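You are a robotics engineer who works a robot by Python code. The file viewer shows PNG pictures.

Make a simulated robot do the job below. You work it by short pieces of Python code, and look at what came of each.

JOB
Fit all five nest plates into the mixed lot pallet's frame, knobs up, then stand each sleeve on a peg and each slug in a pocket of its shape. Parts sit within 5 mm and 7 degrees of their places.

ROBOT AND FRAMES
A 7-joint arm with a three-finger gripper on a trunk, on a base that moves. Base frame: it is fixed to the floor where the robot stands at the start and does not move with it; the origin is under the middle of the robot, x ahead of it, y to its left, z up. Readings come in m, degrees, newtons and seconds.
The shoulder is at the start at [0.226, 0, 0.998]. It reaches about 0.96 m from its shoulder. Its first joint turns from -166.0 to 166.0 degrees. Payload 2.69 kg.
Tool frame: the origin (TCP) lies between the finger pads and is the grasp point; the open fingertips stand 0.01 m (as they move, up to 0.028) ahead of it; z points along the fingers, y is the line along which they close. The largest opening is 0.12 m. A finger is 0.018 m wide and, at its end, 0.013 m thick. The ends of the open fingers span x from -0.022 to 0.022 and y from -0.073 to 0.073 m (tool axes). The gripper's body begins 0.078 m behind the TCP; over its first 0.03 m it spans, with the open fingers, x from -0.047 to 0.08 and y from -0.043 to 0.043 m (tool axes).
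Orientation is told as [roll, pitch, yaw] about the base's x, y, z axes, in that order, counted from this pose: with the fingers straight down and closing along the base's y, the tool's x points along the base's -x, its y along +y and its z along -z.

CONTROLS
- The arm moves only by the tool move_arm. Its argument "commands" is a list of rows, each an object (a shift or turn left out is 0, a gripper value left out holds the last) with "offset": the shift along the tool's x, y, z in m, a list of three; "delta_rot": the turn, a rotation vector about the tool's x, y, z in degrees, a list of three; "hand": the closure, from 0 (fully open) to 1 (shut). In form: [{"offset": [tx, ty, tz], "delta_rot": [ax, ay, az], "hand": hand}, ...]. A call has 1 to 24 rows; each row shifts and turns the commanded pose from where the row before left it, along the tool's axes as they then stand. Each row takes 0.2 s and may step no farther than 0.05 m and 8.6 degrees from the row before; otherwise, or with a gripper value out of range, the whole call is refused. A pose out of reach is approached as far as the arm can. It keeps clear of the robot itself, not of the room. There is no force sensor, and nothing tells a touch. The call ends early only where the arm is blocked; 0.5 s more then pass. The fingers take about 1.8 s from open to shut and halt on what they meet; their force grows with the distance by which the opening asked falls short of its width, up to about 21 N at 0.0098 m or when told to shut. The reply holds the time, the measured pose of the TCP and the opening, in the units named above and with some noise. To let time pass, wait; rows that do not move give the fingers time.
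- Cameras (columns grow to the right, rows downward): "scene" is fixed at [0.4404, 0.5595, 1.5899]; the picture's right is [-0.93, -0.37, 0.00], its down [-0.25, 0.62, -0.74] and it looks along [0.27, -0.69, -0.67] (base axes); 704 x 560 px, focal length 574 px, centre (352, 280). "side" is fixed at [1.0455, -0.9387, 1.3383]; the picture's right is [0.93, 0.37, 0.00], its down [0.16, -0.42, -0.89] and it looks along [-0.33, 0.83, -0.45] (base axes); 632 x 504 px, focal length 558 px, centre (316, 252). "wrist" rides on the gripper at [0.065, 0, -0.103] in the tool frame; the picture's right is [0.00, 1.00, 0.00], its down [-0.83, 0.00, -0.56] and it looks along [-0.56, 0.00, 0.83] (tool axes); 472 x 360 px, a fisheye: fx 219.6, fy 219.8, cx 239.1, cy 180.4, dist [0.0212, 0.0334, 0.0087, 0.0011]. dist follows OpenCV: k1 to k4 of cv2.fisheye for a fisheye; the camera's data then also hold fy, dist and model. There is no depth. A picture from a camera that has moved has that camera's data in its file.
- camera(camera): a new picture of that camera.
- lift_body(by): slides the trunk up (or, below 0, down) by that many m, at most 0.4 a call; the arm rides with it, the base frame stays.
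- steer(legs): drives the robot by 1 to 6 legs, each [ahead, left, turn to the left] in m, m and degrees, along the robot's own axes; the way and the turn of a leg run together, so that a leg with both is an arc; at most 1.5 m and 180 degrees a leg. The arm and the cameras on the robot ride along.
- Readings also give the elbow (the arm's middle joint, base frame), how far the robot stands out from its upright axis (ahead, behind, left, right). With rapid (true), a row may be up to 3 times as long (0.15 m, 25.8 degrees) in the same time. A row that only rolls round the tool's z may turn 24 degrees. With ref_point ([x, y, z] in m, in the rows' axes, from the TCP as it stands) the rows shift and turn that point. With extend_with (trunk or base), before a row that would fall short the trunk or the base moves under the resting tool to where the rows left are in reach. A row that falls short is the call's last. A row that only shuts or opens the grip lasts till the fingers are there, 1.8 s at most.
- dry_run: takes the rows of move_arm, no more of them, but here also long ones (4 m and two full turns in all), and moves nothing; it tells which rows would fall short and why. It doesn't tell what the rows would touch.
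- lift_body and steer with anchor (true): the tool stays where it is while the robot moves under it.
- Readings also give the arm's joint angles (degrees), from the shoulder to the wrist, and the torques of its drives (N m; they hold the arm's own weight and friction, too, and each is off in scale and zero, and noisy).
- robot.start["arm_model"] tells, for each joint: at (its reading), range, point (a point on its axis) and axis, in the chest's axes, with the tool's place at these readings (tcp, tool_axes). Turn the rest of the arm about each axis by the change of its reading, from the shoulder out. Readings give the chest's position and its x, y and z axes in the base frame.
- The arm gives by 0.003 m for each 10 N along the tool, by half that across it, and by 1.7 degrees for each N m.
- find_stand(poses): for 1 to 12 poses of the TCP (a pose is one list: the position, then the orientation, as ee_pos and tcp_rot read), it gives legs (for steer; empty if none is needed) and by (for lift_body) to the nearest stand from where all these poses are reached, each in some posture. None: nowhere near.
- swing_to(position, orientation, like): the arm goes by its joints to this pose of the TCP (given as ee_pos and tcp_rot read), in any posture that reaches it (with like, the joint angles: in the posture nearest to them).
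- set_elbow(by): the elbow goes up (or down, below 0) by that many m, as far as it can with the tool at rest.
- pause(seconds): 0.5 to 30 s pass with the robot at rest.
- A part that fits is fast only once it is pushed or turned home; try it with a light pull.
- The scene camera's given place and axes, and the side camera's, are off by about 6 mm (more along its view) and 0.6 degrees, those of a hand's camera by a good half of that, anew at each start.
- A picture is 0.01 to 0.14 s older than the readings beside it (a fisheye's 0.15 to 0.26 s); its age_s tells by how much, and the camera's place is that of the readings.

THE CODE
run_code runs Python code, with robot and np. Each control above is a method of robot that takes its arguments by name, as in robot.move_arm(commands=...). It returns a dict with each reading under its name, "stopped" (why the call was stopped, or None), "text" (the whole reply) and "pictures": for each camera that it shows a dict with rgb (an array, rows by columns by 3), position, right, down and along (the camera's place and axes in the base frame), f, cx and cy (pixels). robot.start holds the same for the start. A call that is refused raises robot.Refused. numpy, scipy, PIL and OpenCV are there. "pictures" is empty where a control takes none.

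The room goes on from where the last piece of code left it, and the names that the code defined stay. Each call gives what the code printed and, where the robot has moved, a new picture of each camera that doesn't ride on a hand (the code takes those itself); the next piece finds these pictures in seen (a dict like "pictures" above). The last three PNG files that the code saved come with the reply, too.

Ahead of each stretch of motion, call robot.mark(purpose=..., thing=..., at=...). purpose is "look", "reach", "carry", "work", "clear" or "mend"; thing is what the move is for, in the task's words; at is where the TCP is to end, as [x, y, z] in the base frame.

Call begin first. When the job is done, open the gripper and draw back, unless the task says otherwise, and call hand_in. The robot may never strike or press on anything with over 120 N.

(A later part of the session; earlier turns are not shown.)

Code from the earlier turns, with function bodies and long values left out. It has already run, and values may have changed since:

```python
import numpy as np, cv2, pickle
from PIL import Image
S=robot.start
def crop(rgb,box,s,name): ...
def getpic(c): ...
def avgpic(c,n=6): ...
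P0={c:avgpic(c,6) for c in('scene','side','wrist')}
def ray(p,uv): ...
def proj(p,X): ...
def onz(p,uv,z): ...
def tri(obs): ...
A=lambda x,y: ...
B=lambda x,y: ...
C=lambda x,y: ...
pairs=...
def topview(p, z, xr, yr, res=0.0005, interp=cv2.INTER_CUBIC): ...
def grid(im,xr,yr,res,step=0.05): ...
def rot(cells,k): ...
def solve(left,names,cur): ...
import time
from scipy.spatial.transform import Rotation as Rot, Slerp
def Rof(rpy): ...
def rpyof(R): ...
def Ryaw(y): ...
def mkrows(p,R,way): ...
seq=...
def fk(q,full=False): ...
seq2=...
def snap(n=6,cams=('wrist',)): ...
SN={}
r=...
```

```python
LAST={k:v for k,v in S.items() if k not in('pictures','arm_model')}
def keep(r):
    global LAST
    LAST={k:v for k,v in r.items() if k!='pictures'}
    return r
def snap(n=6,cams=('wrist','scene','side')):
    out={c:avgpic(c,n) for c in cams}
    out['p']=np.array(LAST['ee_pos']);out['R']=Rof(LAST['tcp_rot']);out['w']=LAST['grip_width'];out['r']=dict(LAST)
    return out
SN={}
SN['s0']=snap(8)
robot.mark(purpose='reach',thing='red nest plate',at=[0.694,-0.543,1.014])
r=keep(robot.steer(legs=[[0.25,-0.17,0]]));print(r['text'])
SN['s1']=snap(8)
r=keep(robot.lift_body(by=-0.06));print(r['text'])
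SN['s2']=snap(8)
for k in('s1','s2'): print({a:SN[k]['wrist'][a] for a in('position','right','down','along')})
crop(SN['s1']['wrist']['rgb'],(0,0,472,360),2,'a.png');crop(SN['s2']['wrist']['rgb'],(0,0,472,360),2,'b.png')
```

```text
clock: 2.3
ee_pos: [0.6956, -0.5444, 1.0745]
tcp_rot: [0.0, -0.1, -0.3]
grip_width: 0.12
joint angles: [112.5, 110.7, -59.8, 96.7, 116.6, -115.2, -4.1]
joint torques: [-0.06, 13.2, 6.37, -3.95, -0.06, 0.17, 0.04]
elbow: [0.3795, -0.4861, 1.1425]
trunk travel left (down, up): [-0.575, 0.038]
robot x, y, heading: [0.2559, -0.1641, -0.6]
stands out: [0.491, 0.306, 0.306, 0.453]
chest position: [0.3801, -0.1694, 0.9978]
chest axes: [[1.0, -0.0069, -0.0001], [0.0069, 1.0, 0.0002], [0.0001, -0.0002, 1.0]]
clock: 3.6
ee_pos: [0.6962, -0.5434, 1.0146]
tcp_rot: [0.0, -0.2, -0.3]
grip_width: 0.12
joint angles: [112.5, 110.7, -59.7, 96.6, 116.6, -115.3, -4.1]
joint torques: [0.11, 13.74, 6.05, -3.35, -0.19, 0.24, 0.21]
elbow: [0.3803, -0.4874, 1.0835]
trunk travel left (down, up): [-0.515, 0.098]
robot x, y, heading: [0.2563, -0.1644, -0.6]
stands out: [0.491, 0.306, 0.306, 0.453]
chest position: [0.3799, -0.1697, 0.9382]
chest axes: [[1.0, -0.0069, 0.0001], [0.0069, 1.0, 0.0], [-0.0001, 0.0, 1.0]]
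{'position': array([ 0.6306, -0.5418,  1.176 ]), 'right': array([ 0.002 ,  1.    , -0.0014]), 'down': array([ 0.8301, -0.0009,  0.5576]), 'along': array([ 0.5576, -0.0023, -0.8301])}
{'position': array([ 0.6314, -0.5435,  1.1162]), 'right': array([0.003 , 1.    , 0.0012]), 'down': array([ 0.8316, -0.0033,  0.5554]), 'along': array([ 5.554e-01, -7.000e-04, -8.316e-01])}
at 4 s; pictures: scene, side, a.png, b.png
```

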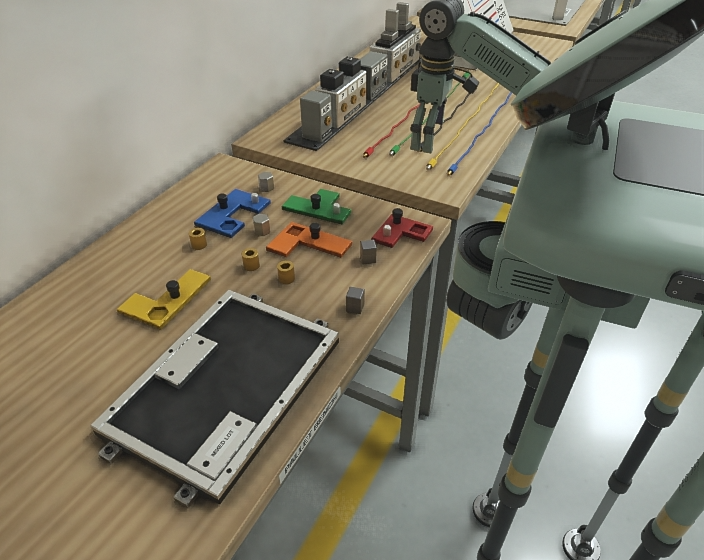

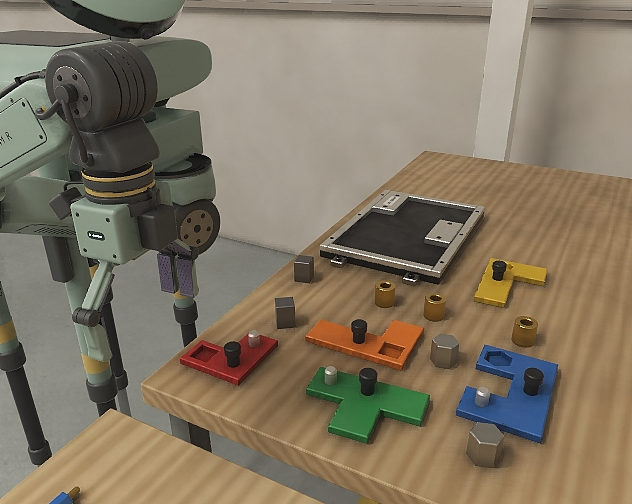

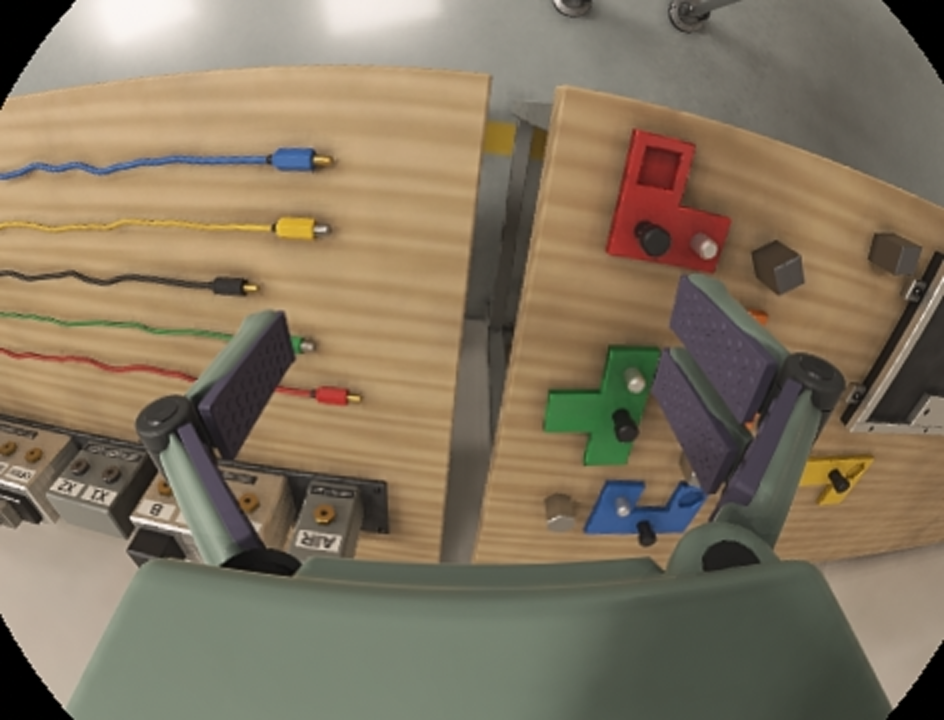

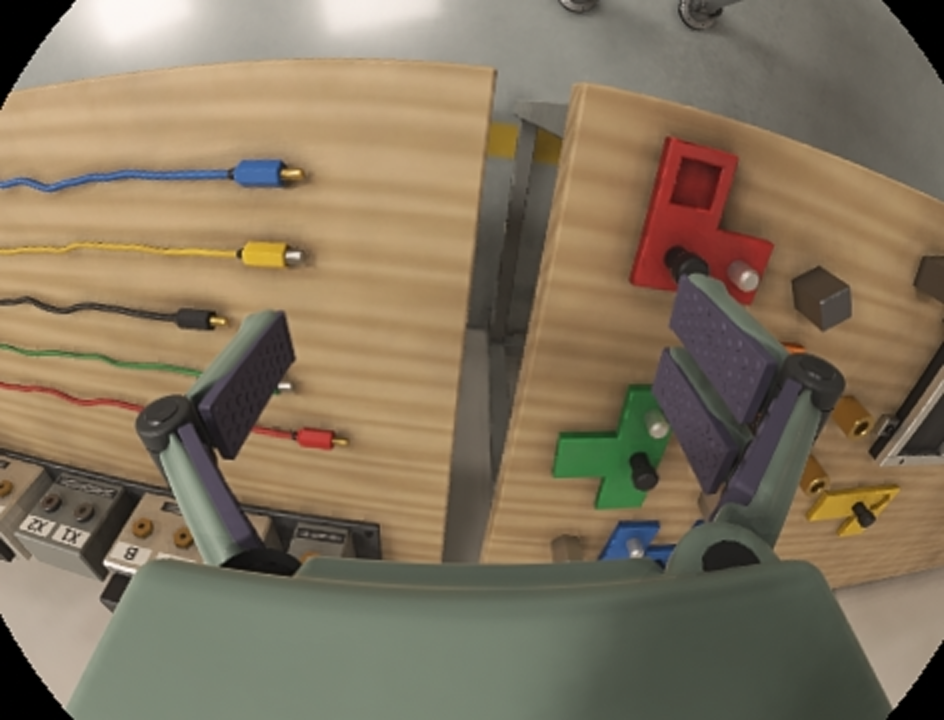

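```python
def zoom(rgb,box,s,gamma=1.0,interp=cv2.INTER_CUBIC):
    x0,y0,x1,y1=box
    im=cv2.resize(rgb[y0:y1,x0:x1],None,fx=s,fy=s,interpolation=interp)
    if gamma!=1: im=(255*(im/255.)**gamma).astype(np.uint8)
    return im
def save(im,n): Image.fromarray(im).save(n)
save(zoom(SN['s0']['side']['rgb'],(400,305,570,475),7,0.7),'a.png')
save(zoom(SN['s0']['side']['rgb'],(170,245,340,395),7,0.7),'b.png')
save(zoom(SN['s0']['side']['rgb'],(310,180,500,295),7,0.7),'c.png')
```

```text
at 4 s; pictures: a.png, b.png, c.png
```

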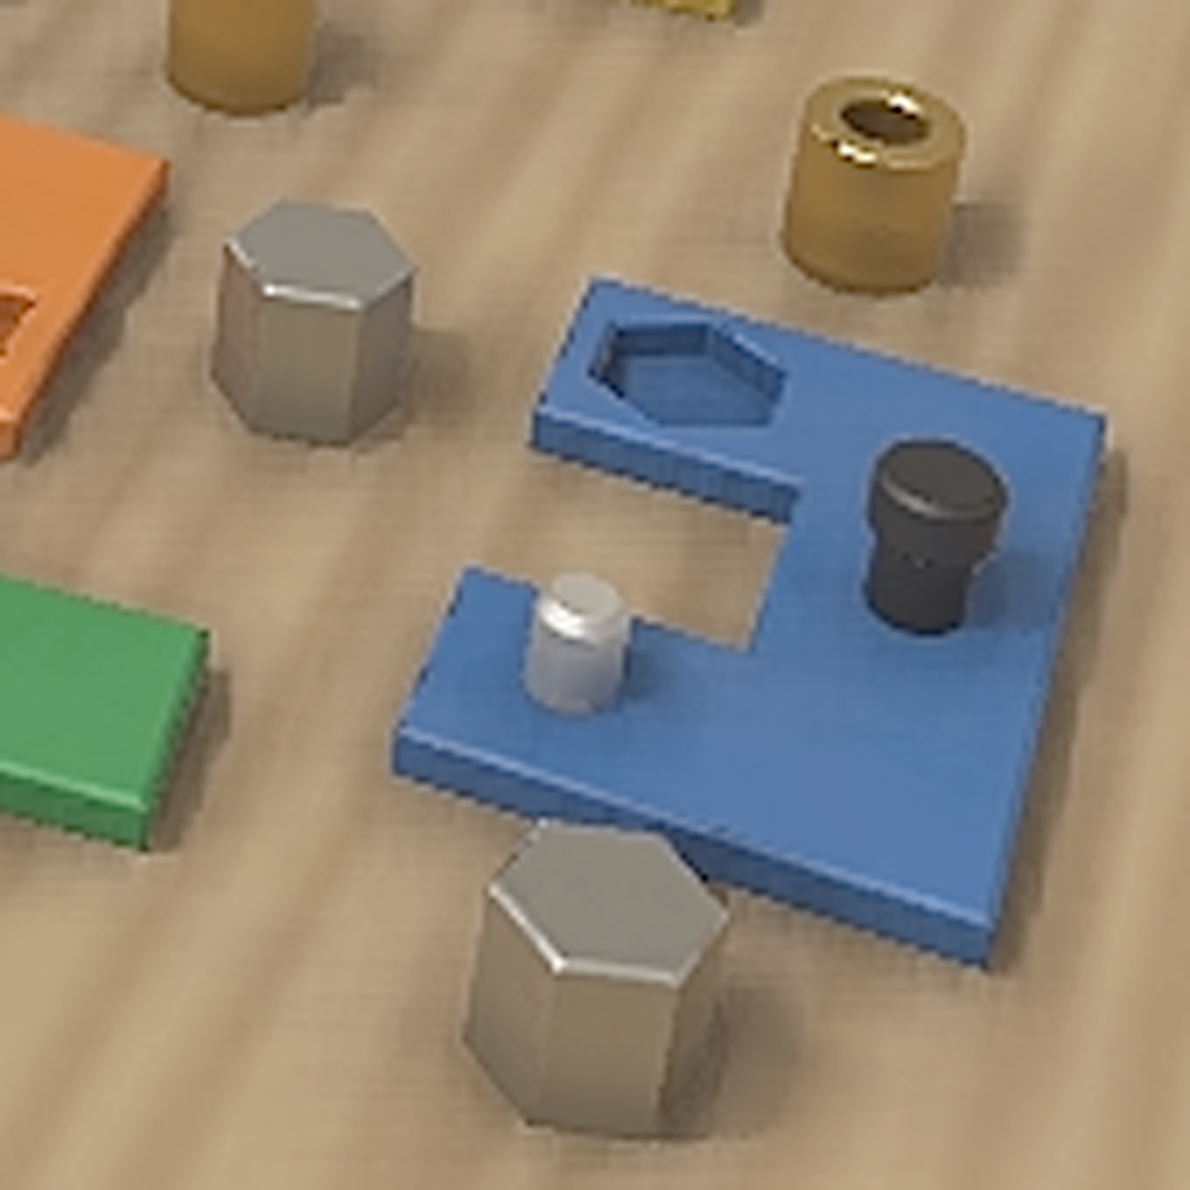

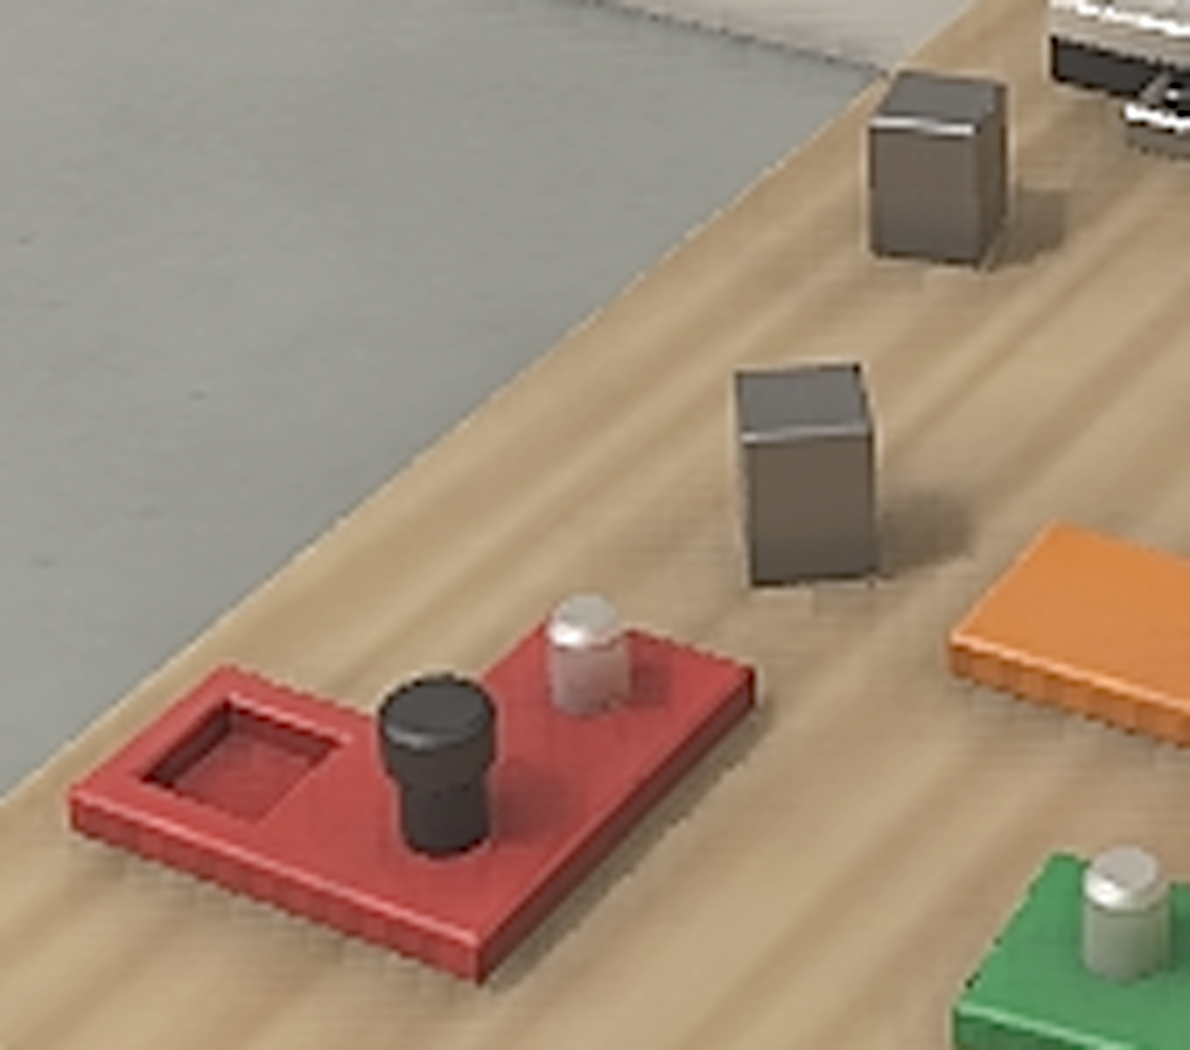

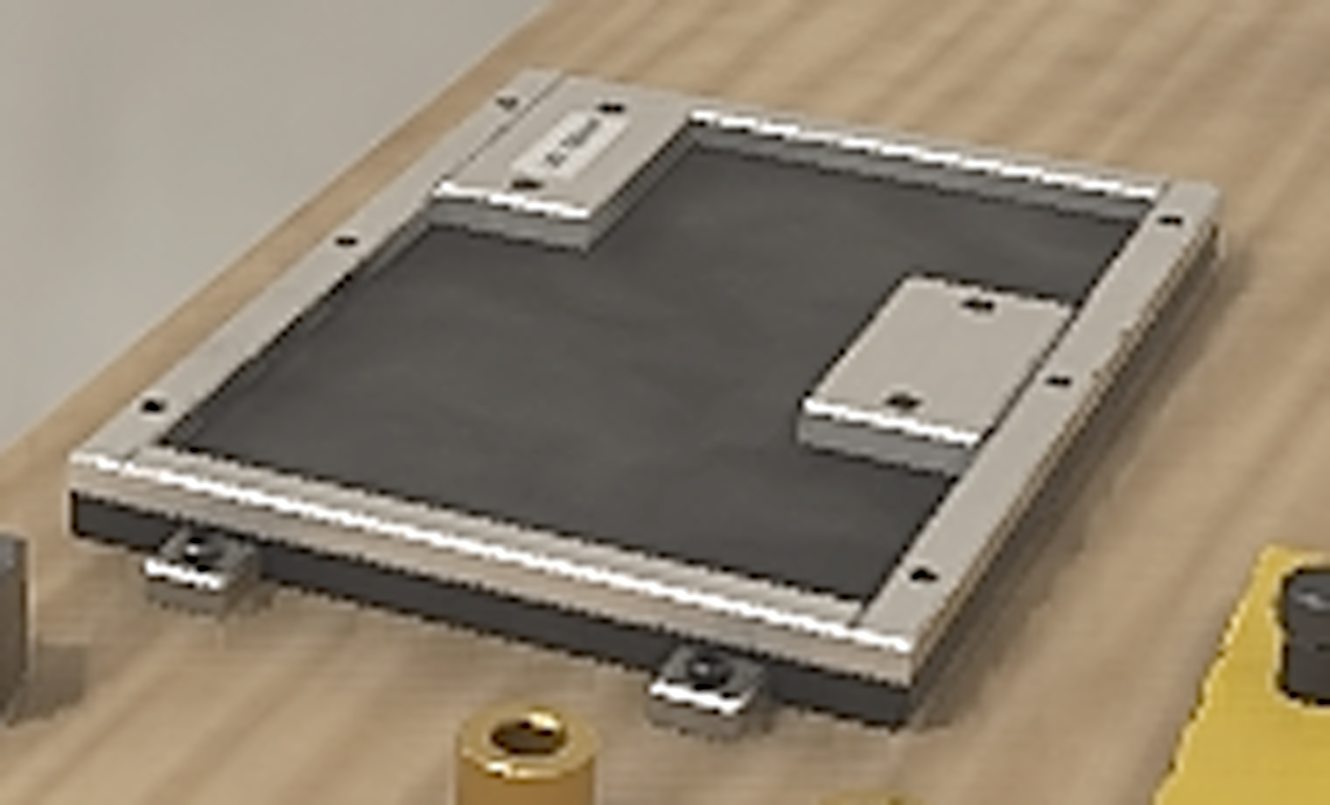

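```python
src=r'''
import numpy as np, cv2
from scipy.spatial.transform import Rotation as Rot
from scipy.ndimage import map_coordinates, gaussian_filter1d
pieces={'y':[(0,0),(1,0),(1,1),(1,2)],'o':[(0,0),(0,1),(1,1),(2,1)],'g':[(0,0),(1,0),(2,0),(1,1)],'b':[(0,0),(0,1),(0,2),(1,0),(1,2)],'r':[(0,0),(0,1),(1,1)]}
knob={'y':(1,1),'o':(1,1),'g':(1,0),'b':(0,1),'r':(0,1)}
cells={n:[(-(r-knob[n][0]),-(c-knob[n][1])) for r,c in pieces[n]] for n in pieces}
pegs={'b':(-1,-1),'g':(-1,0),'r':(0,1)}
pock={'b':('hex',(-1,1)),'y':('hex',(0,1)),'o':('sq',(1,0)),'r':('sq',(-1,0))}
def outline(cs):
    E={}
    for x,y in cs:
        c=[(x-.5,y-.5),(x+.5,y-.5),(x+.5,y+.5),(x-.5,y+.5)]
        for i in range(4):
            a,b=c[i],c[(i+1)%4]
            if (b,a) in E: del E[(b,a)]
            else: E[(a,b)]=1
    nx={a:b for a,b in E};a0=min(nx);P=[a0];a=nx[a0]
    while a!=a0:P.append(a);a=nx[a]
    P=np.array(P);d1=P-np.roll(P,1,0);d2=np.roll(P,-1,0)-P
    return P[np.abs(d1[:,0]*d2[:,1]-d1[:,1]*d2[:,0])>.1]
OUT={n:outline(cells[n]) for n in cells}
FREE=outline([(1.5-r,2.5-c) for r in range(4) for c in range(6) if (r,c) not in{(0,2),(0,3),(3,0),(3,1)}])
def normals(P):
    d=np.roll(P,-1,0)-P;d=d/np.linalg.norm(d,axis=1,keepdims=True);return d,np.c_[d[:,1],-d[:,0]]
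def offs(P,e):
    d,n=normals(P);e=np.broadcast_to(e,(len(P),));n0=np.roll(n,1,0);e0=np.roll(e,1)
    det=n0[:,0]*n[:,1]-n0[:,1]*n[:,0]
    return P+np.c_[(e0*n[:,1]-e*n0[:,1])/det,(n0[:,0]*e-n[:,0]*e0)/det]
def ngon(n,af,a0=0,c=(0,0)):
    R=af/2/np.cos(np.pi/n);a=np.radians(a0)+(np.arange(n)+.5)*2*np.pi/n
    return np.c_[R*np.cos(a),R*np.sin(a)]+c
def rect(x0,x1,y0,y1): return np.array([[x0,y0],[x1,y0],[x1,y1],[x0,y1]])
# parts: (kind,name,geometry...,)
def parts(t,D):
    p=D['p']
    if t in cells:
        tp=D['tp'];L=[('prism','plate',offs(OUT[t]*p,-D['g']),0,tp,D['rb'])]
        L+=[('cyl','head',(0,0),D['hr'],tp+D['hz0'],tp+D['hz1'],D['hrb']),('cyl','stem',(0,0),D['sr'],tp,tp+D['hz0'],0)]
        if t in pegs: L.append(('cyl','peg',np.array(pegs[t])*p,D['pr'],tp,tp+D['ph'],D['prb']))
        if t in pock:
            k,c=pock[t];c=np.array(c)*p
            L.append(('pocket','pocket',ngon(6,D['hexp'],D['a_'+t],c) if k=='hex' else ngon(4,D['sqp'],D['a_'+t],c),tp-D['pd'],tp))
        return L
    if t=='sl': return [('cyl','sleeve',(0,0),D['slr'],0,D['slh'],D['srb']),('circ','bore',(0,0),D['sli'],D['slh'])]
    if t=='hex': return [('prism','slug',ngon(6,D['hexs']),0,D['hexh'],D['grb'])]
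    if t=='sq': return [('prism','slug',ngon(4,D['sqs']),0,D['sqh'],D['grb'])]
    if t=='F':
        P=FREE*p;d,n=normals(FREE);mid=(FREE+np.roll(FREE,-1,0))/2
        wall=(np.abs(mid[:,0])>1.99)|(np.abs(mid[:,1])>2.99)
        I=offs(P,np.where(wall,D['e'],D['eb']))[::-1]
        X=2*p+D['e']+D['ww'];Y=3*p+D['e']+D['ww'];h=D['wh']
        L=[('prism','inner',I,0,h,D['frb']),('prism','outer',rect(-X,X,-Y,Y),0,h,D['frb'])]
        for sx in(-1,1):
            for sy in(-1,0,1): L.append(('circ','bolt',(sx*D['bx'],sy*D['by']),D['br'],h+D['bh']))
        for cx,cy in((1.5,0),(-1.5,2)):
            for s in(-1,1): L.append(('circ','bolt',(cx*p,cy*p+s*D['bb']),D['br2'],h+D['bh']))
        return L
def solids(t,D):
    p=D['p'];L=[]
    if t in cells:
        g=D['g']+D['rb']*.5
        for x,y in cells[t]:
            f=lambda dx,dy:0 if (x+dx,y+dy) in cells[t] else g
            L.append((rect((x-.5)*p+f(-1,0),(x+.5)*p-f(1,0),(y-.5)*p+f(0,-1),(y+.5)*p-f(0,1)),0,D['tp'],'plate'))
    if t=='F':
        X=2*p+D['e'];Y=3*p+D['e'];w=D['ww'];h=D['wh'];e=D['eb']
        for r in(rect(X,X+w,-Y-w,Y+w),rect(-X-w,-X,-Y-w,Y+w),rect(-X,X,Y,Y+w),rect(-X,X,-Y-w,-Y),rect(p+e,X,-p+e,p-e),rect(-X,-p-e,p+e,Y)): L.append((r,0,h,'wall'))
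        return L
    for q in parts(t,D):
        if q[0]=='cyl': L.append((ngon(12,2*q[3],0,q[2]),q[4],q[5],q[1]))
        if q[0]=='prism' and q[1]=='slug': L.append((q[2],q[3],q[4],q[1]))
    return L
def unit(v): return v/np.linalg.norm(v,axis=-1,keepdims=True)
def samples(t,D,c,plan=None,step=0.003):
    """c: camera in local frame. returns points, tangents, outward dirs, tags, plan"""
    PS=parts(t,D);new=plan is None
    if new:
        plan=[]
        for k,q in enumerate(PS):
            if q[0] in('prism','pocket'):
                P=q[2];d,n=normals(P);Ln=np.linalg.norm(np.roll(P,-1,0)-P,axis=1);face=((c[:2]-P)*n).sum(1)>0
                I=[];U=[];Z=[]
                for i in range(len(P)):
                    m=max(2,int((Ln[i]-0.005)/step)+1);u=np.linspace(0.0025/Ln[i],1-0.0025/Ln[i],m)
                    if q[0]=='pocket': z=1
                    elif q[1]=='inner':
                        if face[i]: continue
                        z=1
                    else: z=0 if face[i] else 1
                    I+=[i]*m;U+=list(u);Z+=[z]*m
                plan.append((k,'h',np.array(I),np.array(U),np.array(Z)))
                if q[1]=='slug':
                    iv=[i for i in range(len(P)) if face[i]!=face[i-1]];u=np.linspace(.1,.9,9)
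                    if iv: plan.append((k,'v',np.repeat(iv,len(u)),np.tile(u,len(iv))))
            elif q[0]=='cyl':
                v=c[:2]-np.array(q[2]);dist=np.linalg.norm(v);a0=np.arctan2(v[1],v[0]);al=np.arccos(min(1,q[3]/dist))
                a=np.linspace(-np.pi,np.pi,24,endpoint=False);near=np.abs(a)<al
                ok=np.ones(len(a),bool)
                if q[1]=='stem': ok=near
                plan.append((k,'c',(a+a0)[ok],np.where(near,0,1)[ok]))
                if dist>q[3]*1.5:
                    m=max(2,int((q[5]-q[4])/step));u=np.linspace(.15,.85,m)
                    plan.append((k,'cv',np.repeat([-1,1],m),np.tile(u,2)))
            elif q[0]=='circ': plan.append((k,'o',np.linspace(0,2*np.pi,10 if q[1]=='bolt' else 16,endpoint=False)))
    XS=[];TS=[];OS=[];tags=[]
    for pl in plan:
        q=PS[pl[0]];rb=0;tag=q[1]
        if pl[1]=='h':
            I,U,Z=pl[2:];P=q[2]
            if q[0]=='prism': rb=q[5];P=offs(P,-rb)
            d,n=normals(P);xy=P[I]+(np.roll(P,-1,0)-P)[I]*U[:,None]
            lo=q[3]+(0 if q[1]=='outer' else rb)
            X=np.c_[xy,np.where(Z,q[4]-rb,lo)];T=np.c_[d[I],0*U];O=np.c_[n[I],np.where(Z,1.,-1.)]
            if q[0]=='pocket': O[:,2]=0
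        elif pl[1]=='v':
            I,U=pl[2:];rb=q[5];P=offs(q[2],-rb);X=np.c_[P[I],q[3]+U*(q[4]-q[3])];T=np.tile([0,0,1.],(len(U),1));O=np.c_[unit(P[I]),0*U]
        elif pl[1]=='c':
            a,Z=pl[2:];n=np.c_[np.cos(a),np.sin(a)];rb=q[6]*(Z if q[1]=='peg' else np.ones(len(a)));rb=rb[:,None]
            X=np.c_[np.array(q[2])+n*(q[3]-rb),np.where(Z,q[5]-rb[:,0],q[4]+rb[:,0])];T=np.c_[-n[:,1],n[:,0],0*a];O=np.c_[n,np.where(Z,1.,-1.)]
        elif pl[1]=='cv':
            s,U=pl[2:];v=c[:2]-np.array(q[2]);a=np.arctan2(v[1],v[0])+s*np.arccos(min(1,q[3]/np.linalg.norm(v)));n=np.c_[np.cos(a),np.sin(a)]
            X=np.c_[np.array(q[2])+n*q[3],q[4]+U*(q[5]-q[4])];T=np.tile([0,0,1.],(len(U),1));O=np.c_[n,0*U]
        else:
            a=pl[2];n=np.c_[np.cos(a),np.sin(a)];X=np.c_[np.array(q[2])+n*q[3],0*a+q[4]];T=np.c_[-n[:,1],n[:,0],0*a];O=np.c_[n,0*a]
        m=unit(np.cross(T,X-c));m*=np.sign((m*O).sum(1))[:,None]
        XS.append(X+rb*m);TS.append(T);OS.append(m);tags+=[tag]*len(X)
    return np.vstack(XS),np.vstack(TS),np.vstack(OS),np.array(tags),plan
def hit(X,c,sol,grow=0):
    P,z0,z1=sol[:3];d,n=normals(P)
    N=np.vstack([np.c_[n,np.zeros(len(n))],[0,0,1],[0,0,-1]]);b=np.r_[(n*P).sum(1),z1,-z0]+grow
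    V=c-X;num=b-X@N.T;den=V@N.T;den=np.where(np.abs(den)<1e-12,1e-12,den);t=num/den
    t1=np.where(den>0,t,np.inf).min(1);t0=np.where(den<0,t,-np.inf).max(1)
    return np.minimum(t1,1)>np.maximum(t0,0)
def rv(v): return Rot.from_rotvec(v).as_matrix()
def poseRT(v):
    c,s=np.cos(v[3]),np.sin(v[3]);R=np.array([[c,-s,0],[s,c,0],[0,0,1]])
    if v[4] or v[5]: R=rv([v[4],v[5],0])@R
    return R,np.array(v[:3])
def projc(p,Y):
    x,y,z=Y[...,0],Y[...,1],Y[...,2]
    if p.get('model')=='fisheye':
        r=np.hypot(x,y)+1e-12;th=np.arctan2(r,z);k=p['dist'];t2=th*th
        td=th*(1+t2*(k[0]+t2*(k[1]+t2*(k[2]+t2*k[3]))))/r
        return np.stack([p['cx']+p['f']*td*x,p['cy']+p['fy']*td*y],-1)
    return np.stack([p['cx']+p['f']*x/z,p['cy']+p['f']*y/z],-1)
def findedge(img,uv,n,rng):
    s=np.arange(-rng-1.5,rng+1.51,.25);t=np.c_[-n[:,1],n[:,0]];prof=0
    for o in(-.8,0,.8):
        Q=(uv[:,None]+s[None,:,None]*n[:,None]+o*t[:,None]).astype(np.float32)
        prof=prof+cv2.remap(img,Q[...,0],Q[...,1],cv2.INTER_CUBIC)/3
    G=gaussian_filter1d(prof,2.0,axis=1,order=1)*4;M=np.linalg.norm(G,axis=2)
    pk=np.zeros_like(M,bool);pk[:,1:-1]=(M[:,1:-1]>=M[:,:-2])&(M[:,1:-1]>M[:,2:]);pk&=(np.abs(s)<=rng)
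    sc=np.where(pk,M*np.exp(-.5*(s/(rng*.7))**2),0);j=np.clip(sc.argmax(1),1,len(s)-2);i=np.arange(len(uv))
    a,b,c=M[i,j-1],M[i,j],M[i,j+1];den=a-2*b+c;off=np.where(den<-1e-9,.5*(a-c)/np.minimum(den,-1e-9),0)
    return s[j]+.25*np.clip(off,-1,1),np.where(sc.max(1)>0,b,0)
class World:
    def __init__(s):
        s.v={};s.m={};s.sd={};s.views={};s.objs={};s.obs={};s.dims=[];s.extra=[]
    def par(s,k,v,sd): s.v[k]=float(v);s.m[k]=float(v);s.sd[k]=float(sd)
    def dim(s,k,v,sd):
        s.par(k,v,sd)
        if k not in s.dims:s.dims.append(k)
    def six(s,k,v,sd):
        for i in range(6): s.par((k,i),v[i],sd[i])
    def get(s,k): return np.array([s.v[(k,i)] for i in range(6)])
    def obj(s,name,t,v,sd,parent=None,zref=None):
        # parent: None (world), ('obj',name) or 'cam' (rides with wrist camera via nominal tool)
        s.objs[name]=dict(t=t,parent=parent,zref=zref);s.six(name,v,sd)
    def view(s,name,cam,pic,objs,mask=None,sd=(0.0007,0.0025),w=1):
        Rc=np.c_[pic['right'],pic['down'],pic['along']];Rc=Rot.from_matrix(Rc).as_matrix()
        s.views[name]=dict(cam=cam,pic=pic,objs=list(objs),mask=mask,R=Rc,t=np.array(pic['position']),img=pic['rgb'].astype(np.float32),w=w,skip=set())
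        if cam=='wrist': s.six(name,[0]*6,[sd[0]]*3+[sd[1]]*3)
    def tool(s,vn):
        V=s.views[vn];R=V['R']@RC.T;t=V['t']-R@TC;d=s.get(vn)
        return rv(d[3:])@R,t+d[:3]
    def camRT(s,vn):
        V=s.views[vn];d=s.get(V['cam'])
        if V['cam']=='wrist':
            R,t=s.tool(vn);return R@RC@rv(d[3:]),t+R@(TC+d[:3])
        return V['R']@rv(d[3:]),V['t']+V['R']@d[:3]
    def pic(s,vn):
        R,t=s.camRT(vn);p=dict(s.views[vn]['pic']);p.update(position=t,right=R[:,0],down=R[:,1],along=R[:,2]);return p
    def objRT(s,on,vn=None):
        o=s.objs[on];v=s.get(on)
        if o['zref']: v[2]+=sum(k*s.v[z] for z,k in o['zref'].items())
        R,t=poseRT(v)
        if o['parent']=='hand':
            A,b=s.tool(s.views[vn].get('toolview',vn));A=A@np.diag([-1.,1,-1]);return A@R,b+A@t
        if o['parent']:
            A,b=s.objRT(o['parent'],vn);return A@R,b+A@t
        return R,t
    def deps(s,vn,on):
        V=s.views[vn];K=[(V['cam'],i) for i in range(6)]+['bias_'+V['cam']]
        if V['cam']=='wrist':K+=[(vn,i) for i in range(6)]
        o=on;t=s.objs[on]['t']
        while o and o!='hand':
            K+=[(o,i) for i in range(6)]+list(s.objs[o]['zref'] or []);o=s.objs[o]['parent']
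        if o=='hand' and 'toolview' in V:K+=[(V['toolview'],i) for i in range(6)]
        K+=s.tdims(t)
        return list(dict.fromkeys(K))
    def tdims(s,t):
        class Rec(dict):
            def __getitem__(q,k): used.append(k);return s.v[k]
        used=[];parts(t,Rec());return used
    def predict(s,vn,on,plan=None,full=False):
        Rc,tc=s.camRT(vn);R,t=s.objRT(on,vn);c=R.T@(tc-t);V=s.views[vn]
        dist=np.linalg.norm(c);X,T,O,tags,plan=samples(s.objs[on]['t'],s.v,c,plan,step=max(0.002,2.5*dist/V['pic']['f']) if plan is None else 0)
        M=R.T@Rc;Y=(X-c)@M;uv=projc(V['pic'],Y)
        if not full: return uv
        tt=unit(projc(V['pic'],Y+1e-5*T@M)-uv);n=np.c_[-tt[:,1],tt[:,0]];n*=np.sign(((projc(V['pic'],Y+1e-5*O@M)-uv)*n).sum(1))[:,None]
        return uv,n,X@R.T+t,O@R.T,tags,plan,Y
    def measure(s,vn,rng=2.5,only=None):
        V=s.views[vn];Rc,tc=s.camRT(vn);H,Wd=V['img'].shape[:2]
        SO=[(on,s.objRT(on,vn),solids(s.objs[on]['t'],s.v)) for on in V['objs']]
        for k in[k for k in s.obs if k[0]==vn and (only is None or k[1] in only)]: del s.obs[k]
        for on in V['objs']:
            if (only is not None and on not in only) or on in V['skip']: continue
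            uv,n,X,O,tags,plan,Y=s.predict(vn,on,full=True)
            ok=(uv[:,0]>5)&(uv[:,0]<Wd-6)&(uv[:,1]>5)&(uv[:,1]<H-6)&(Y[:,2]>0.3*np.linalg.norm(Y,axis=1))
            if V['mask'] is not None: ok&=~V['mask'][np.clip(uv[:,1].round().astype(int),0,H-1),np.clip(uv[:,0].round().astype(int),0,Wd-1)]
            if not ok.any(): continue
            px=np.linalg.norm(Y,axis=1)/V['pic']['f'];flat=np.isin(tags,['pocket','bore','bolt'])
            X1=X+np.where(flat[:,None],0.0006*unit(tc-X)*3,O*np.maximum(px*1.5,0.0012)[:,None])
            X1=X1+(~flat)[:,None]*unit(tc-X)*0.004
            for o2,(R,t),sl in SO:
                c=R.T@(tc-t);Xl=(X1-t)@R
                if o2!=on and np.linalg.norm(np.cross(unit(tc-X),t-X),axis=1).min()>0.22: continue
                for so in sl:
                    own=(o2==on)&((tags==so[3])|((so[3]=='wall')&np.isin(tags,['inner','outer','bolt']))|((so[3]=='plate')&(tags=='pocket'))|((so[3]=='sleeve')&(tags=='bore')))
                    big=so[3] in('plate','wall')
                    h=hit(Xl,c,so,0 if big else 1.2*np.median(px))
                    if not big: h&=~own
                    else: h&=~(own&flat)
                    ok&=~h
            if ok.sum()<3: continue
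            off,g=findedge(V['img'],uv[ok],n[ok],rng);idx=np.where(ok)[0];good=g>6
            idx=idx[good]
            if len(idx)<3: continue
            w=np.clip(g[good]/25,0.25,1)*np.array([TW.get(t,1) for t in tags[idx]])*V['w']
            s.obs[(vn,on)]=dict(plan=plan,idx=idx,q=uv[idx]+off[good,None]*n[idx],n=n[idx],w=w,tags=tags[idx],sil=~flat[idx])
    def res(s,k):
        o=s.obs[k];uv=s.predict(k[0],k[1],o['plan'])[o['idx']]
        return ((uv-o['q'])*o['n']).sum(1)+s.v['bias_'+s.views[k[0]]['cam']]*o['sil']
    def solve(s,free=None,keys=None,iters=2,sig=0.6,c=0.5):
        keys=list(s.obs) if keys is None else keys
        names=[k for k in s.v if s.sd[k]>0 and (free is None or free(k))];ix={k:i for i,k in enumerate(names)};n=len(names)
        JJ={}
        for it in range(iters):
            Hs=np.diag([1/s.sd[k]**2 for k in names]);b=np.array([(s.m[k]-s.v[k])/s.sd[k]**2 for k in names])
            for k in keys:
                r=s.res(k)
                if k not in JJ:
                    dp=[d for d in s.deps(*k) if d in ix];J=np.zeros((len(r),len(dp)))
                    for j,d in enumerate(dp):
                        h=1e-6 if not(isinstance(d,str) and d.startswith('a_')) else 1e-3
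                        s.v[d]+=h;J[:,j]=(s.res(k)-r)/h;s.v[d]-=h
                    JJ[k]=(J,[ix[d] for d in dp])
                J,I=JJ[k]
                if not I: continue
                w=s.obs[k]['w']/sig**2/(1+(r/c)**2)
                Hs[np.ix_(I,I)]+=J.T@(J*w[:,None]);b[I]-=J.T@(w*r)
            for f,dp in s.extra:
                dp=[d for d in dp if d in ix]
                if not dp: continue
                r=f(s);J=np.zeros((len(r),len(dp)))
                for j,d in enumerate(dp): s.v[d]+=1e-6;J[:,j]=(f(s)-r)/1e-6;s.v[d]-=1e-6
                I=[ix[d] for d in dp];Hs[np.ix_(I,I)]+=J.T@J;b[I]-=J.T@r
            sc=1/np.sqrt(np.diag(Hs));C=np.linalg.inv(Hs*sc[:,None]*sc)*sc[:,None]*sc;dx=C@b
            for k,d in zip(names,dx): s.v[k]+=d
        s.err={k:np.sqrt(C[i,i]) for k,i in ix.items()}
    def stats(s,vs=None):
        for vn in (vs or s.views):
            print(vn,' '.join('%s:%d/%.2f'%(k[1],len(r),np.median(np.abs(r))) for k in s.obs if k[0]==vn for r in[s.res(k)]))
    def draw(s,vn,box=None,z=3,gamma=0.8,allp=False):
        V=s.views[vn];rgb=V['pic']['rgb'];box=box or(0,0,rgb.shape[1],rgb.shape[0]);x0,y0,x1,y1=box
        im=cv2.resize(rgb[y0:y1,x0:x1],None,fx=z,fy=z,interpolation=cv2.INTER_CUBIC);im=(255*(im/255.)**gamma).astype(np.uint8)
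        f=lambda u:(int(round(((u[0]-x0+.5)*z-.5)*16)),int(round(((u[1]-y0+.5)*z-.5)*16)))
        for on in V['objs']:
            if allp:
                for u in s.predict(vn,on):
                    if abs(u).max()<2000: cv2.circle(im,f(u),20,(0,255,255),-1,cv2.LINE_AA,4)
            elif (vn,on) in s.obs:
                o=s.obs[(vn,on)];uv=s.predict(vn,on,o['plan'])[o['idx']];r=s.res((vn,on))
                for u,q,e in zip(uv,o['q'],r):
                    cv2.circle(im,f(u),20,(0,255,255) if abs(e)<.7 else(255,0,255),-1,cv2.LINE_AA,4)
                    if abs(e)>=.7: cv2.line(im,f(u),f(q),(255,0,255),1,cv2.LINE_AA,4)
        return im
TW={'peg':.4,'pocket':.5,'bore':.5,'stem':.7}
TC=np.array([0.065,0,-0.103]);a_=np.arctan2(0.5571,0.8304)
RC=np.array([[0,1,0],[-np.cos(a_),0,-np.sin(a_)],[-np.sin(a_),0,np.cos(a_)]]).T
'''
open('vis.py','w').write(src)
import importlib,sys;sys.path.insert(0,'.')
import vis;importlib.reload(vis)
W=vis.World()
mm=1e-3
for k,v,sd in[('p',49.5,2),('g',1,1),('tp',8,1.5),('rb',0.8,.5),('hr',10,1),('hz0',18,3),('hz1',29,3),('hrb',1,.7),('sr',7.5,1),('pr',6.5,1),('ph',18,3),('prb',2,1),('hexp',32,3),('sqp',28,3),('pd',5,0),
 ('slr',15,2),('slh',30,3),('srb',1,.5),('sli',8,1),('hexs',29,3),('hexh',31,3),('sqs',25,2),('sqh',37,3),('grb',.8,.5),('e',1,1),('eb',1,1),('ww',15,2),('wh',10,2),('frb',1,.7),('bx',107.5,3),('by',128,4),('br',3.5,1),('br2',4,1),('bh',.3,.5),('bb',37,3),('zt',850,10),('fb',12,2)]: W.dim(k,v*mm,sd*mm)
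W.dim('a_y',0,5);W.dim('a_b',0,5);W.dim('a_o',0,1);W.dim('a_r',0,1)
for c in('scene','side'): W.six(c,[0]*6,[.005,.005,.008]+[np.radians(.5)]*3);W.par('bias_'+c,0,.2)
W.six('wrist',[0]*6,[.003]*3+[np.radians(.35)]*3);W.par('bias_wrist',0,.2)
rad=np.radians
init={'r0':('r',.7163,-.4047,-4),'g0':('g',.901,-.3905,-1),'o0':('o',.8578,-.2917,-5),'b0':('b',1.0938,-.3165,-6.5),'y0':('y',1.0261,-.0351,-3.5),
'sl1':('sl',1.0788,-.1917,0),'sl2':('sl',.944,-.172,0),'sl3':('sl',.8608,-.1623,0),'hex1':('hex',1.0508,-.4362,5),'hex2':('hex',.9784,-.2815,0),'sq1':('sq',.7351,-.2766,27),'sq2':('sq',.7088,-.1393,8)}
for n,(t,x,y,a) in init.items(): W.obj(n,t,[x,y,0,rad(a),0,0],[.02,.02,0,0 if t=='sl' else .3,0,0],zref={'zt':1})
W.obj('F','F',[.8366,.104,0,rad(-6.3),0,0],[.02,.02,0,.1,0,0],zref={'zt':1,'fb':1})
ALL=list(init)+['F']
W.view('scene0','scene',SN['s0']['scene'],ALL);W.view('side0','side',SN['s0']['side'],ALL)
save(W.draw('scene0',(80,160,450,510),3.5,allp=True),'a.png');save(W.draw('side0',(170,180,570,480),3.5,allp=True),'b.png')
```

```text
at 4 s; pictures: a.png, b.png
```

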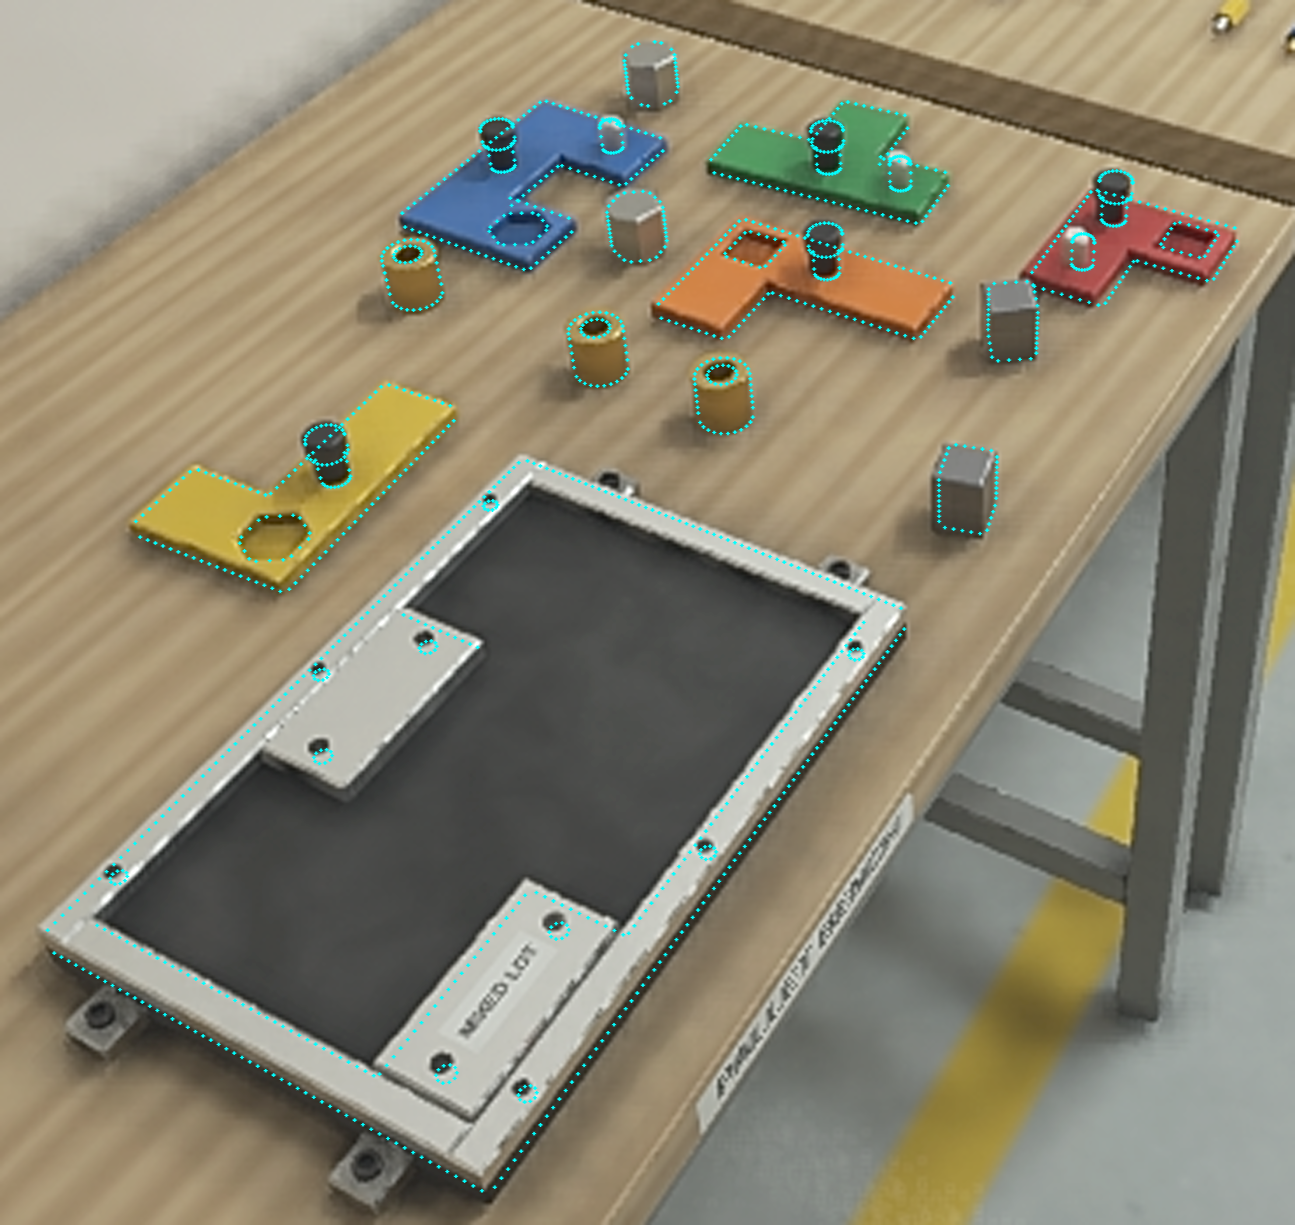

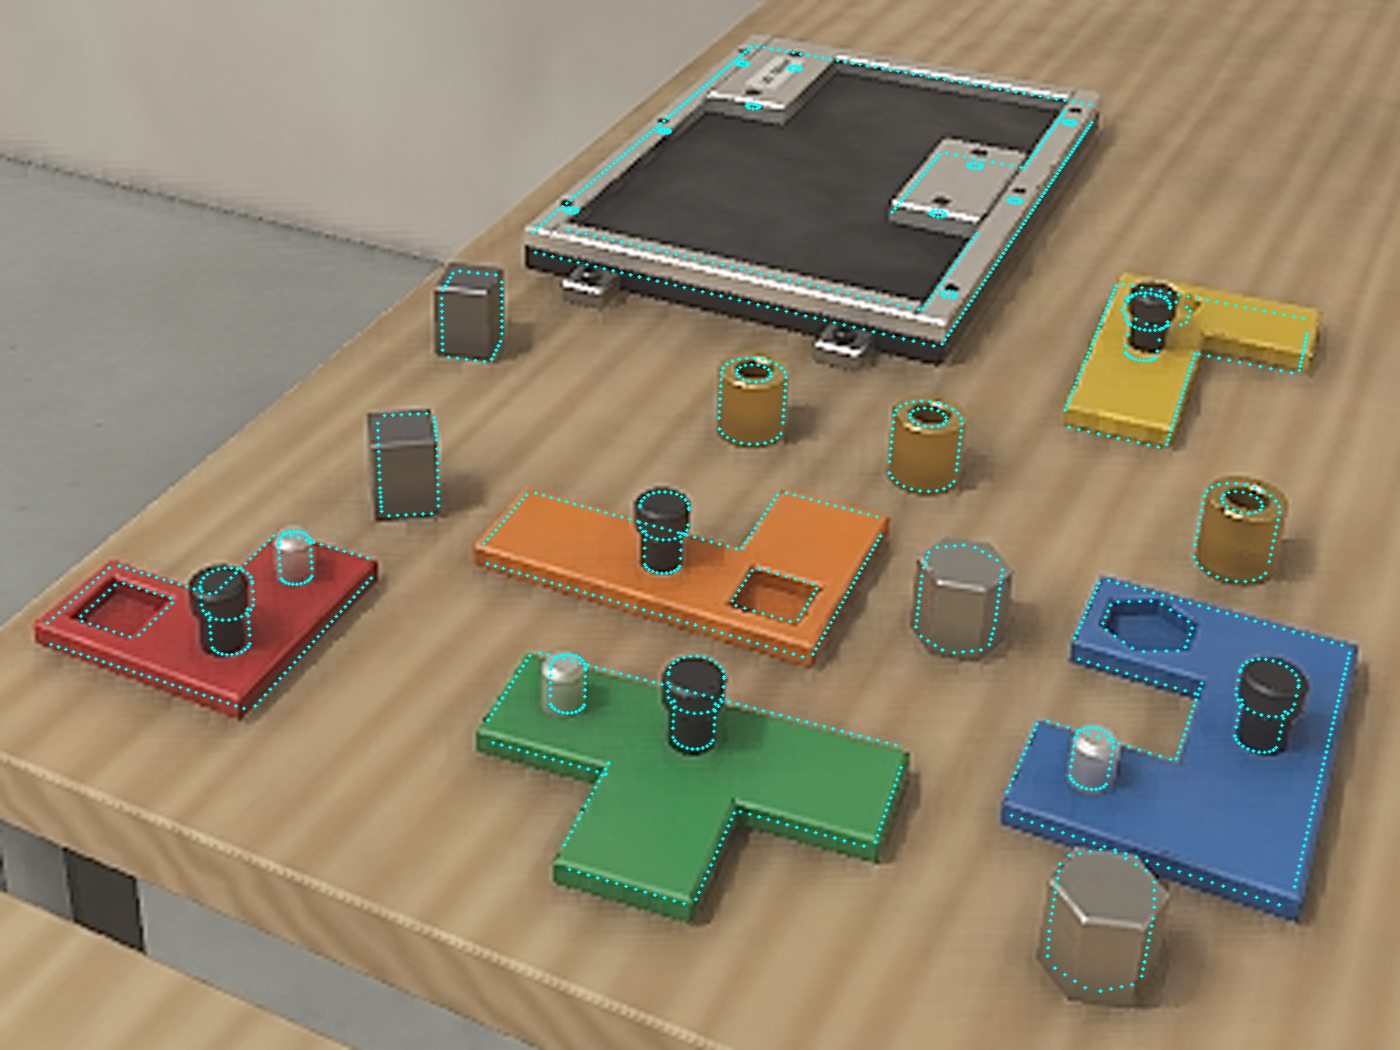

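```python
def ptres(vn,on,fl,uv,sd=0.5):
    def f(s):
        R,t=s.objRT(on,vn);X=R@np.array(fl(s.v))+t
        return (proj(s.pic(vn),X)-np.array(uv))/sd
    return (f,W.deps(vn,on))
W.extra=[]
for n in 'ybgor':
    for vn,uv in zip(('scene0','side0'),pairs['knob_'+n]): W.extra.append(ptres(vn,n+'0',lambda D:(0,0,D['tp']+D['hz1']),uv))
for n,h in[('sl1','slh'),('sl2','slh'),('sl3','slh'),('hex1','hexh'),('hex2','hexh'),('sq1','sqh'),('sq2','sqh')]:
    for vn,uv in zip(('scene0','side0'),pairs[n]): W.extra.append(ptres(vn,n,lambda D,h=h:(0,0,D[h]),uv))
for n,(sx,sy) in{'fr1':(1,-1),'fr2':(-1,-1),'fr3':(-1,1),'fr4':(1,1)}.items():
    for vn,uv in zip(('scene0','side0'),pairs[n]): W.extra.append(ptres(vn,'F',lambda D,sx=sx,sy=sy:(sx*(2*D['p']+D['e']+D['ww']),sy*(3*D['p']+D['e']+D['ww']),D['wh']),uv,1))
W.obs={};W.solve(iters=3)
t0=time.time()
for rng in(3.5,3,2,1.5):
    for vn in W.views: W.measure(vn,rng)
    W.solve(c=rng/3)
    if rng==3:W.extra=[]
print(time.time()-t0);W.stats()
def pdims(): print(' '.join('%s=%.2f(%.2f)'%(k,W.v[k]*(1 if k.startswith('a_') else 1e3),W.err.get(k,0)*(1 if k.startswith('a_') else 1e3)) for k in W.dims+['bias_wrist'][:0]), {c:round(W.v['bias_'+c],2) for c in('scene','side','wrist')})
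def p6(k): v=W.get(k);return np.r_[v[:3]*1e3,np.degrees(v[3:])].round(2)
np.set_printoptions(suppress=True,linewidth=160)
pdims()
for k in['scene','side']+ALL:print(k,p6(k))
save(W.draw('scene0',(80,160,450,510),3.5),'a.png');save(W.draw('side0',(170,180,570,480),3.5),'b.png')
```

```text
3.4694321155548096
scene0 r0:146/0.13 g0:124/0.12 o0:144/0.13 b0:151/0.11 y0:140/0.16 sl1:50/0.15 sl2:52/0.18 sl3:52/0.11 hex1:36/0.10 hex2:34/0.15 sq1:38/0.14 sq2:38/0.12 F:500/0.19
side0 r0:197/0.11 g0:201/0.15 o0:183/0.20 b0:253/0.14 y0:147/0.20 sl1:56/0.10 sl2:54/0.14 sl3:54/0.11 hex1:43/0.30 hex2:41/0.10 sq1:42/0.12 sq2:42/0.10 F:419/0.11
p=49.55(0.28) g=0.83(0.13) tp=10.85(0.23) rb=1.11(0.27) hr=10.85(0.15) hz0=17.34(0.47) hz1=29.22(0.41) hrb=1.34(0.61) sr=8.07(0.18) pr=7.34(0.21) ph=19.99(0.64) prb=2.24(0.96) hexp=33.67(0.51) sqp=29.66(0.44) pd=5.00(0.00) slr=15.78(0.18) slh=32.35(0.30) srb=0.17(0.32) sli=8.23(0.21) hexs=30.78(0.36) hexh=34.70(0.43) sqs=27.28(0.39) sqh=38.35(0.43) grb=0.37(0.38) e=1.54(0.23) eb=0.03(0.23) ww=14.32(0.38) wh=11.03(0.50) frb=0.51(0.59) bx=107.68(0.61) by=129.41(0.75) br=3.46(0.13) br2=4.03(0.19) bh=0.57(0.27) bb=37.04(0.32) zt=851.47(4.03) fb=13.88(0.54) a_y=-0.74(3.30) a_b=-0.14(2.61) a_o=0.25(0.90) a_r=0.17(0.90) {'scene': np.float64(0.06), 'side': np.float64(0.12), 'wrist': np.float64(0.0)}
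scene [0.91 1.48 1.41 0.36 0.09 0.16]
side [ 2.35 -2.88  8.43 -0.3  -0.08  0.32]
r0 [ 717.46 -409.06    0.     -6.74    0.      0.  ]
g0 [ 901.64 -397.35    0.     -1.33    0.      0.  ]
o0 [ 858.82 -298.09    0.     -5.92    0.      0.  ]
b0 [1092.85 -323.85    0.     -6.4     0.      0.  ]
y0 [1026.68  -41.55    0.     -4.31    0.      0.  ]
sl1 [1078.4  -198.73    0.      0.      0.      0.  ]
sl2 [ 944.77 -179.21    0.      0.      0.      0.  ]
sl3 [ 862.44 -169.47    0.      0.      0.      0.  ]
hex1 [1048.83 -441.73    0.    -13.66    0.      0.  ]
hex2 [ 978.63 -288.18    0.    -23.71    0.      0.  ]
sq1 [ 736.29 -281.43    0.     30.08    0.      0.  ]
sq2 [ 709.84 -142.49    0.      5.5     0.      0.  ]
F [838.45  96.91   0.    -6.47   0.     0.  ]
at 4 s; pictures: a.png, b.png
```

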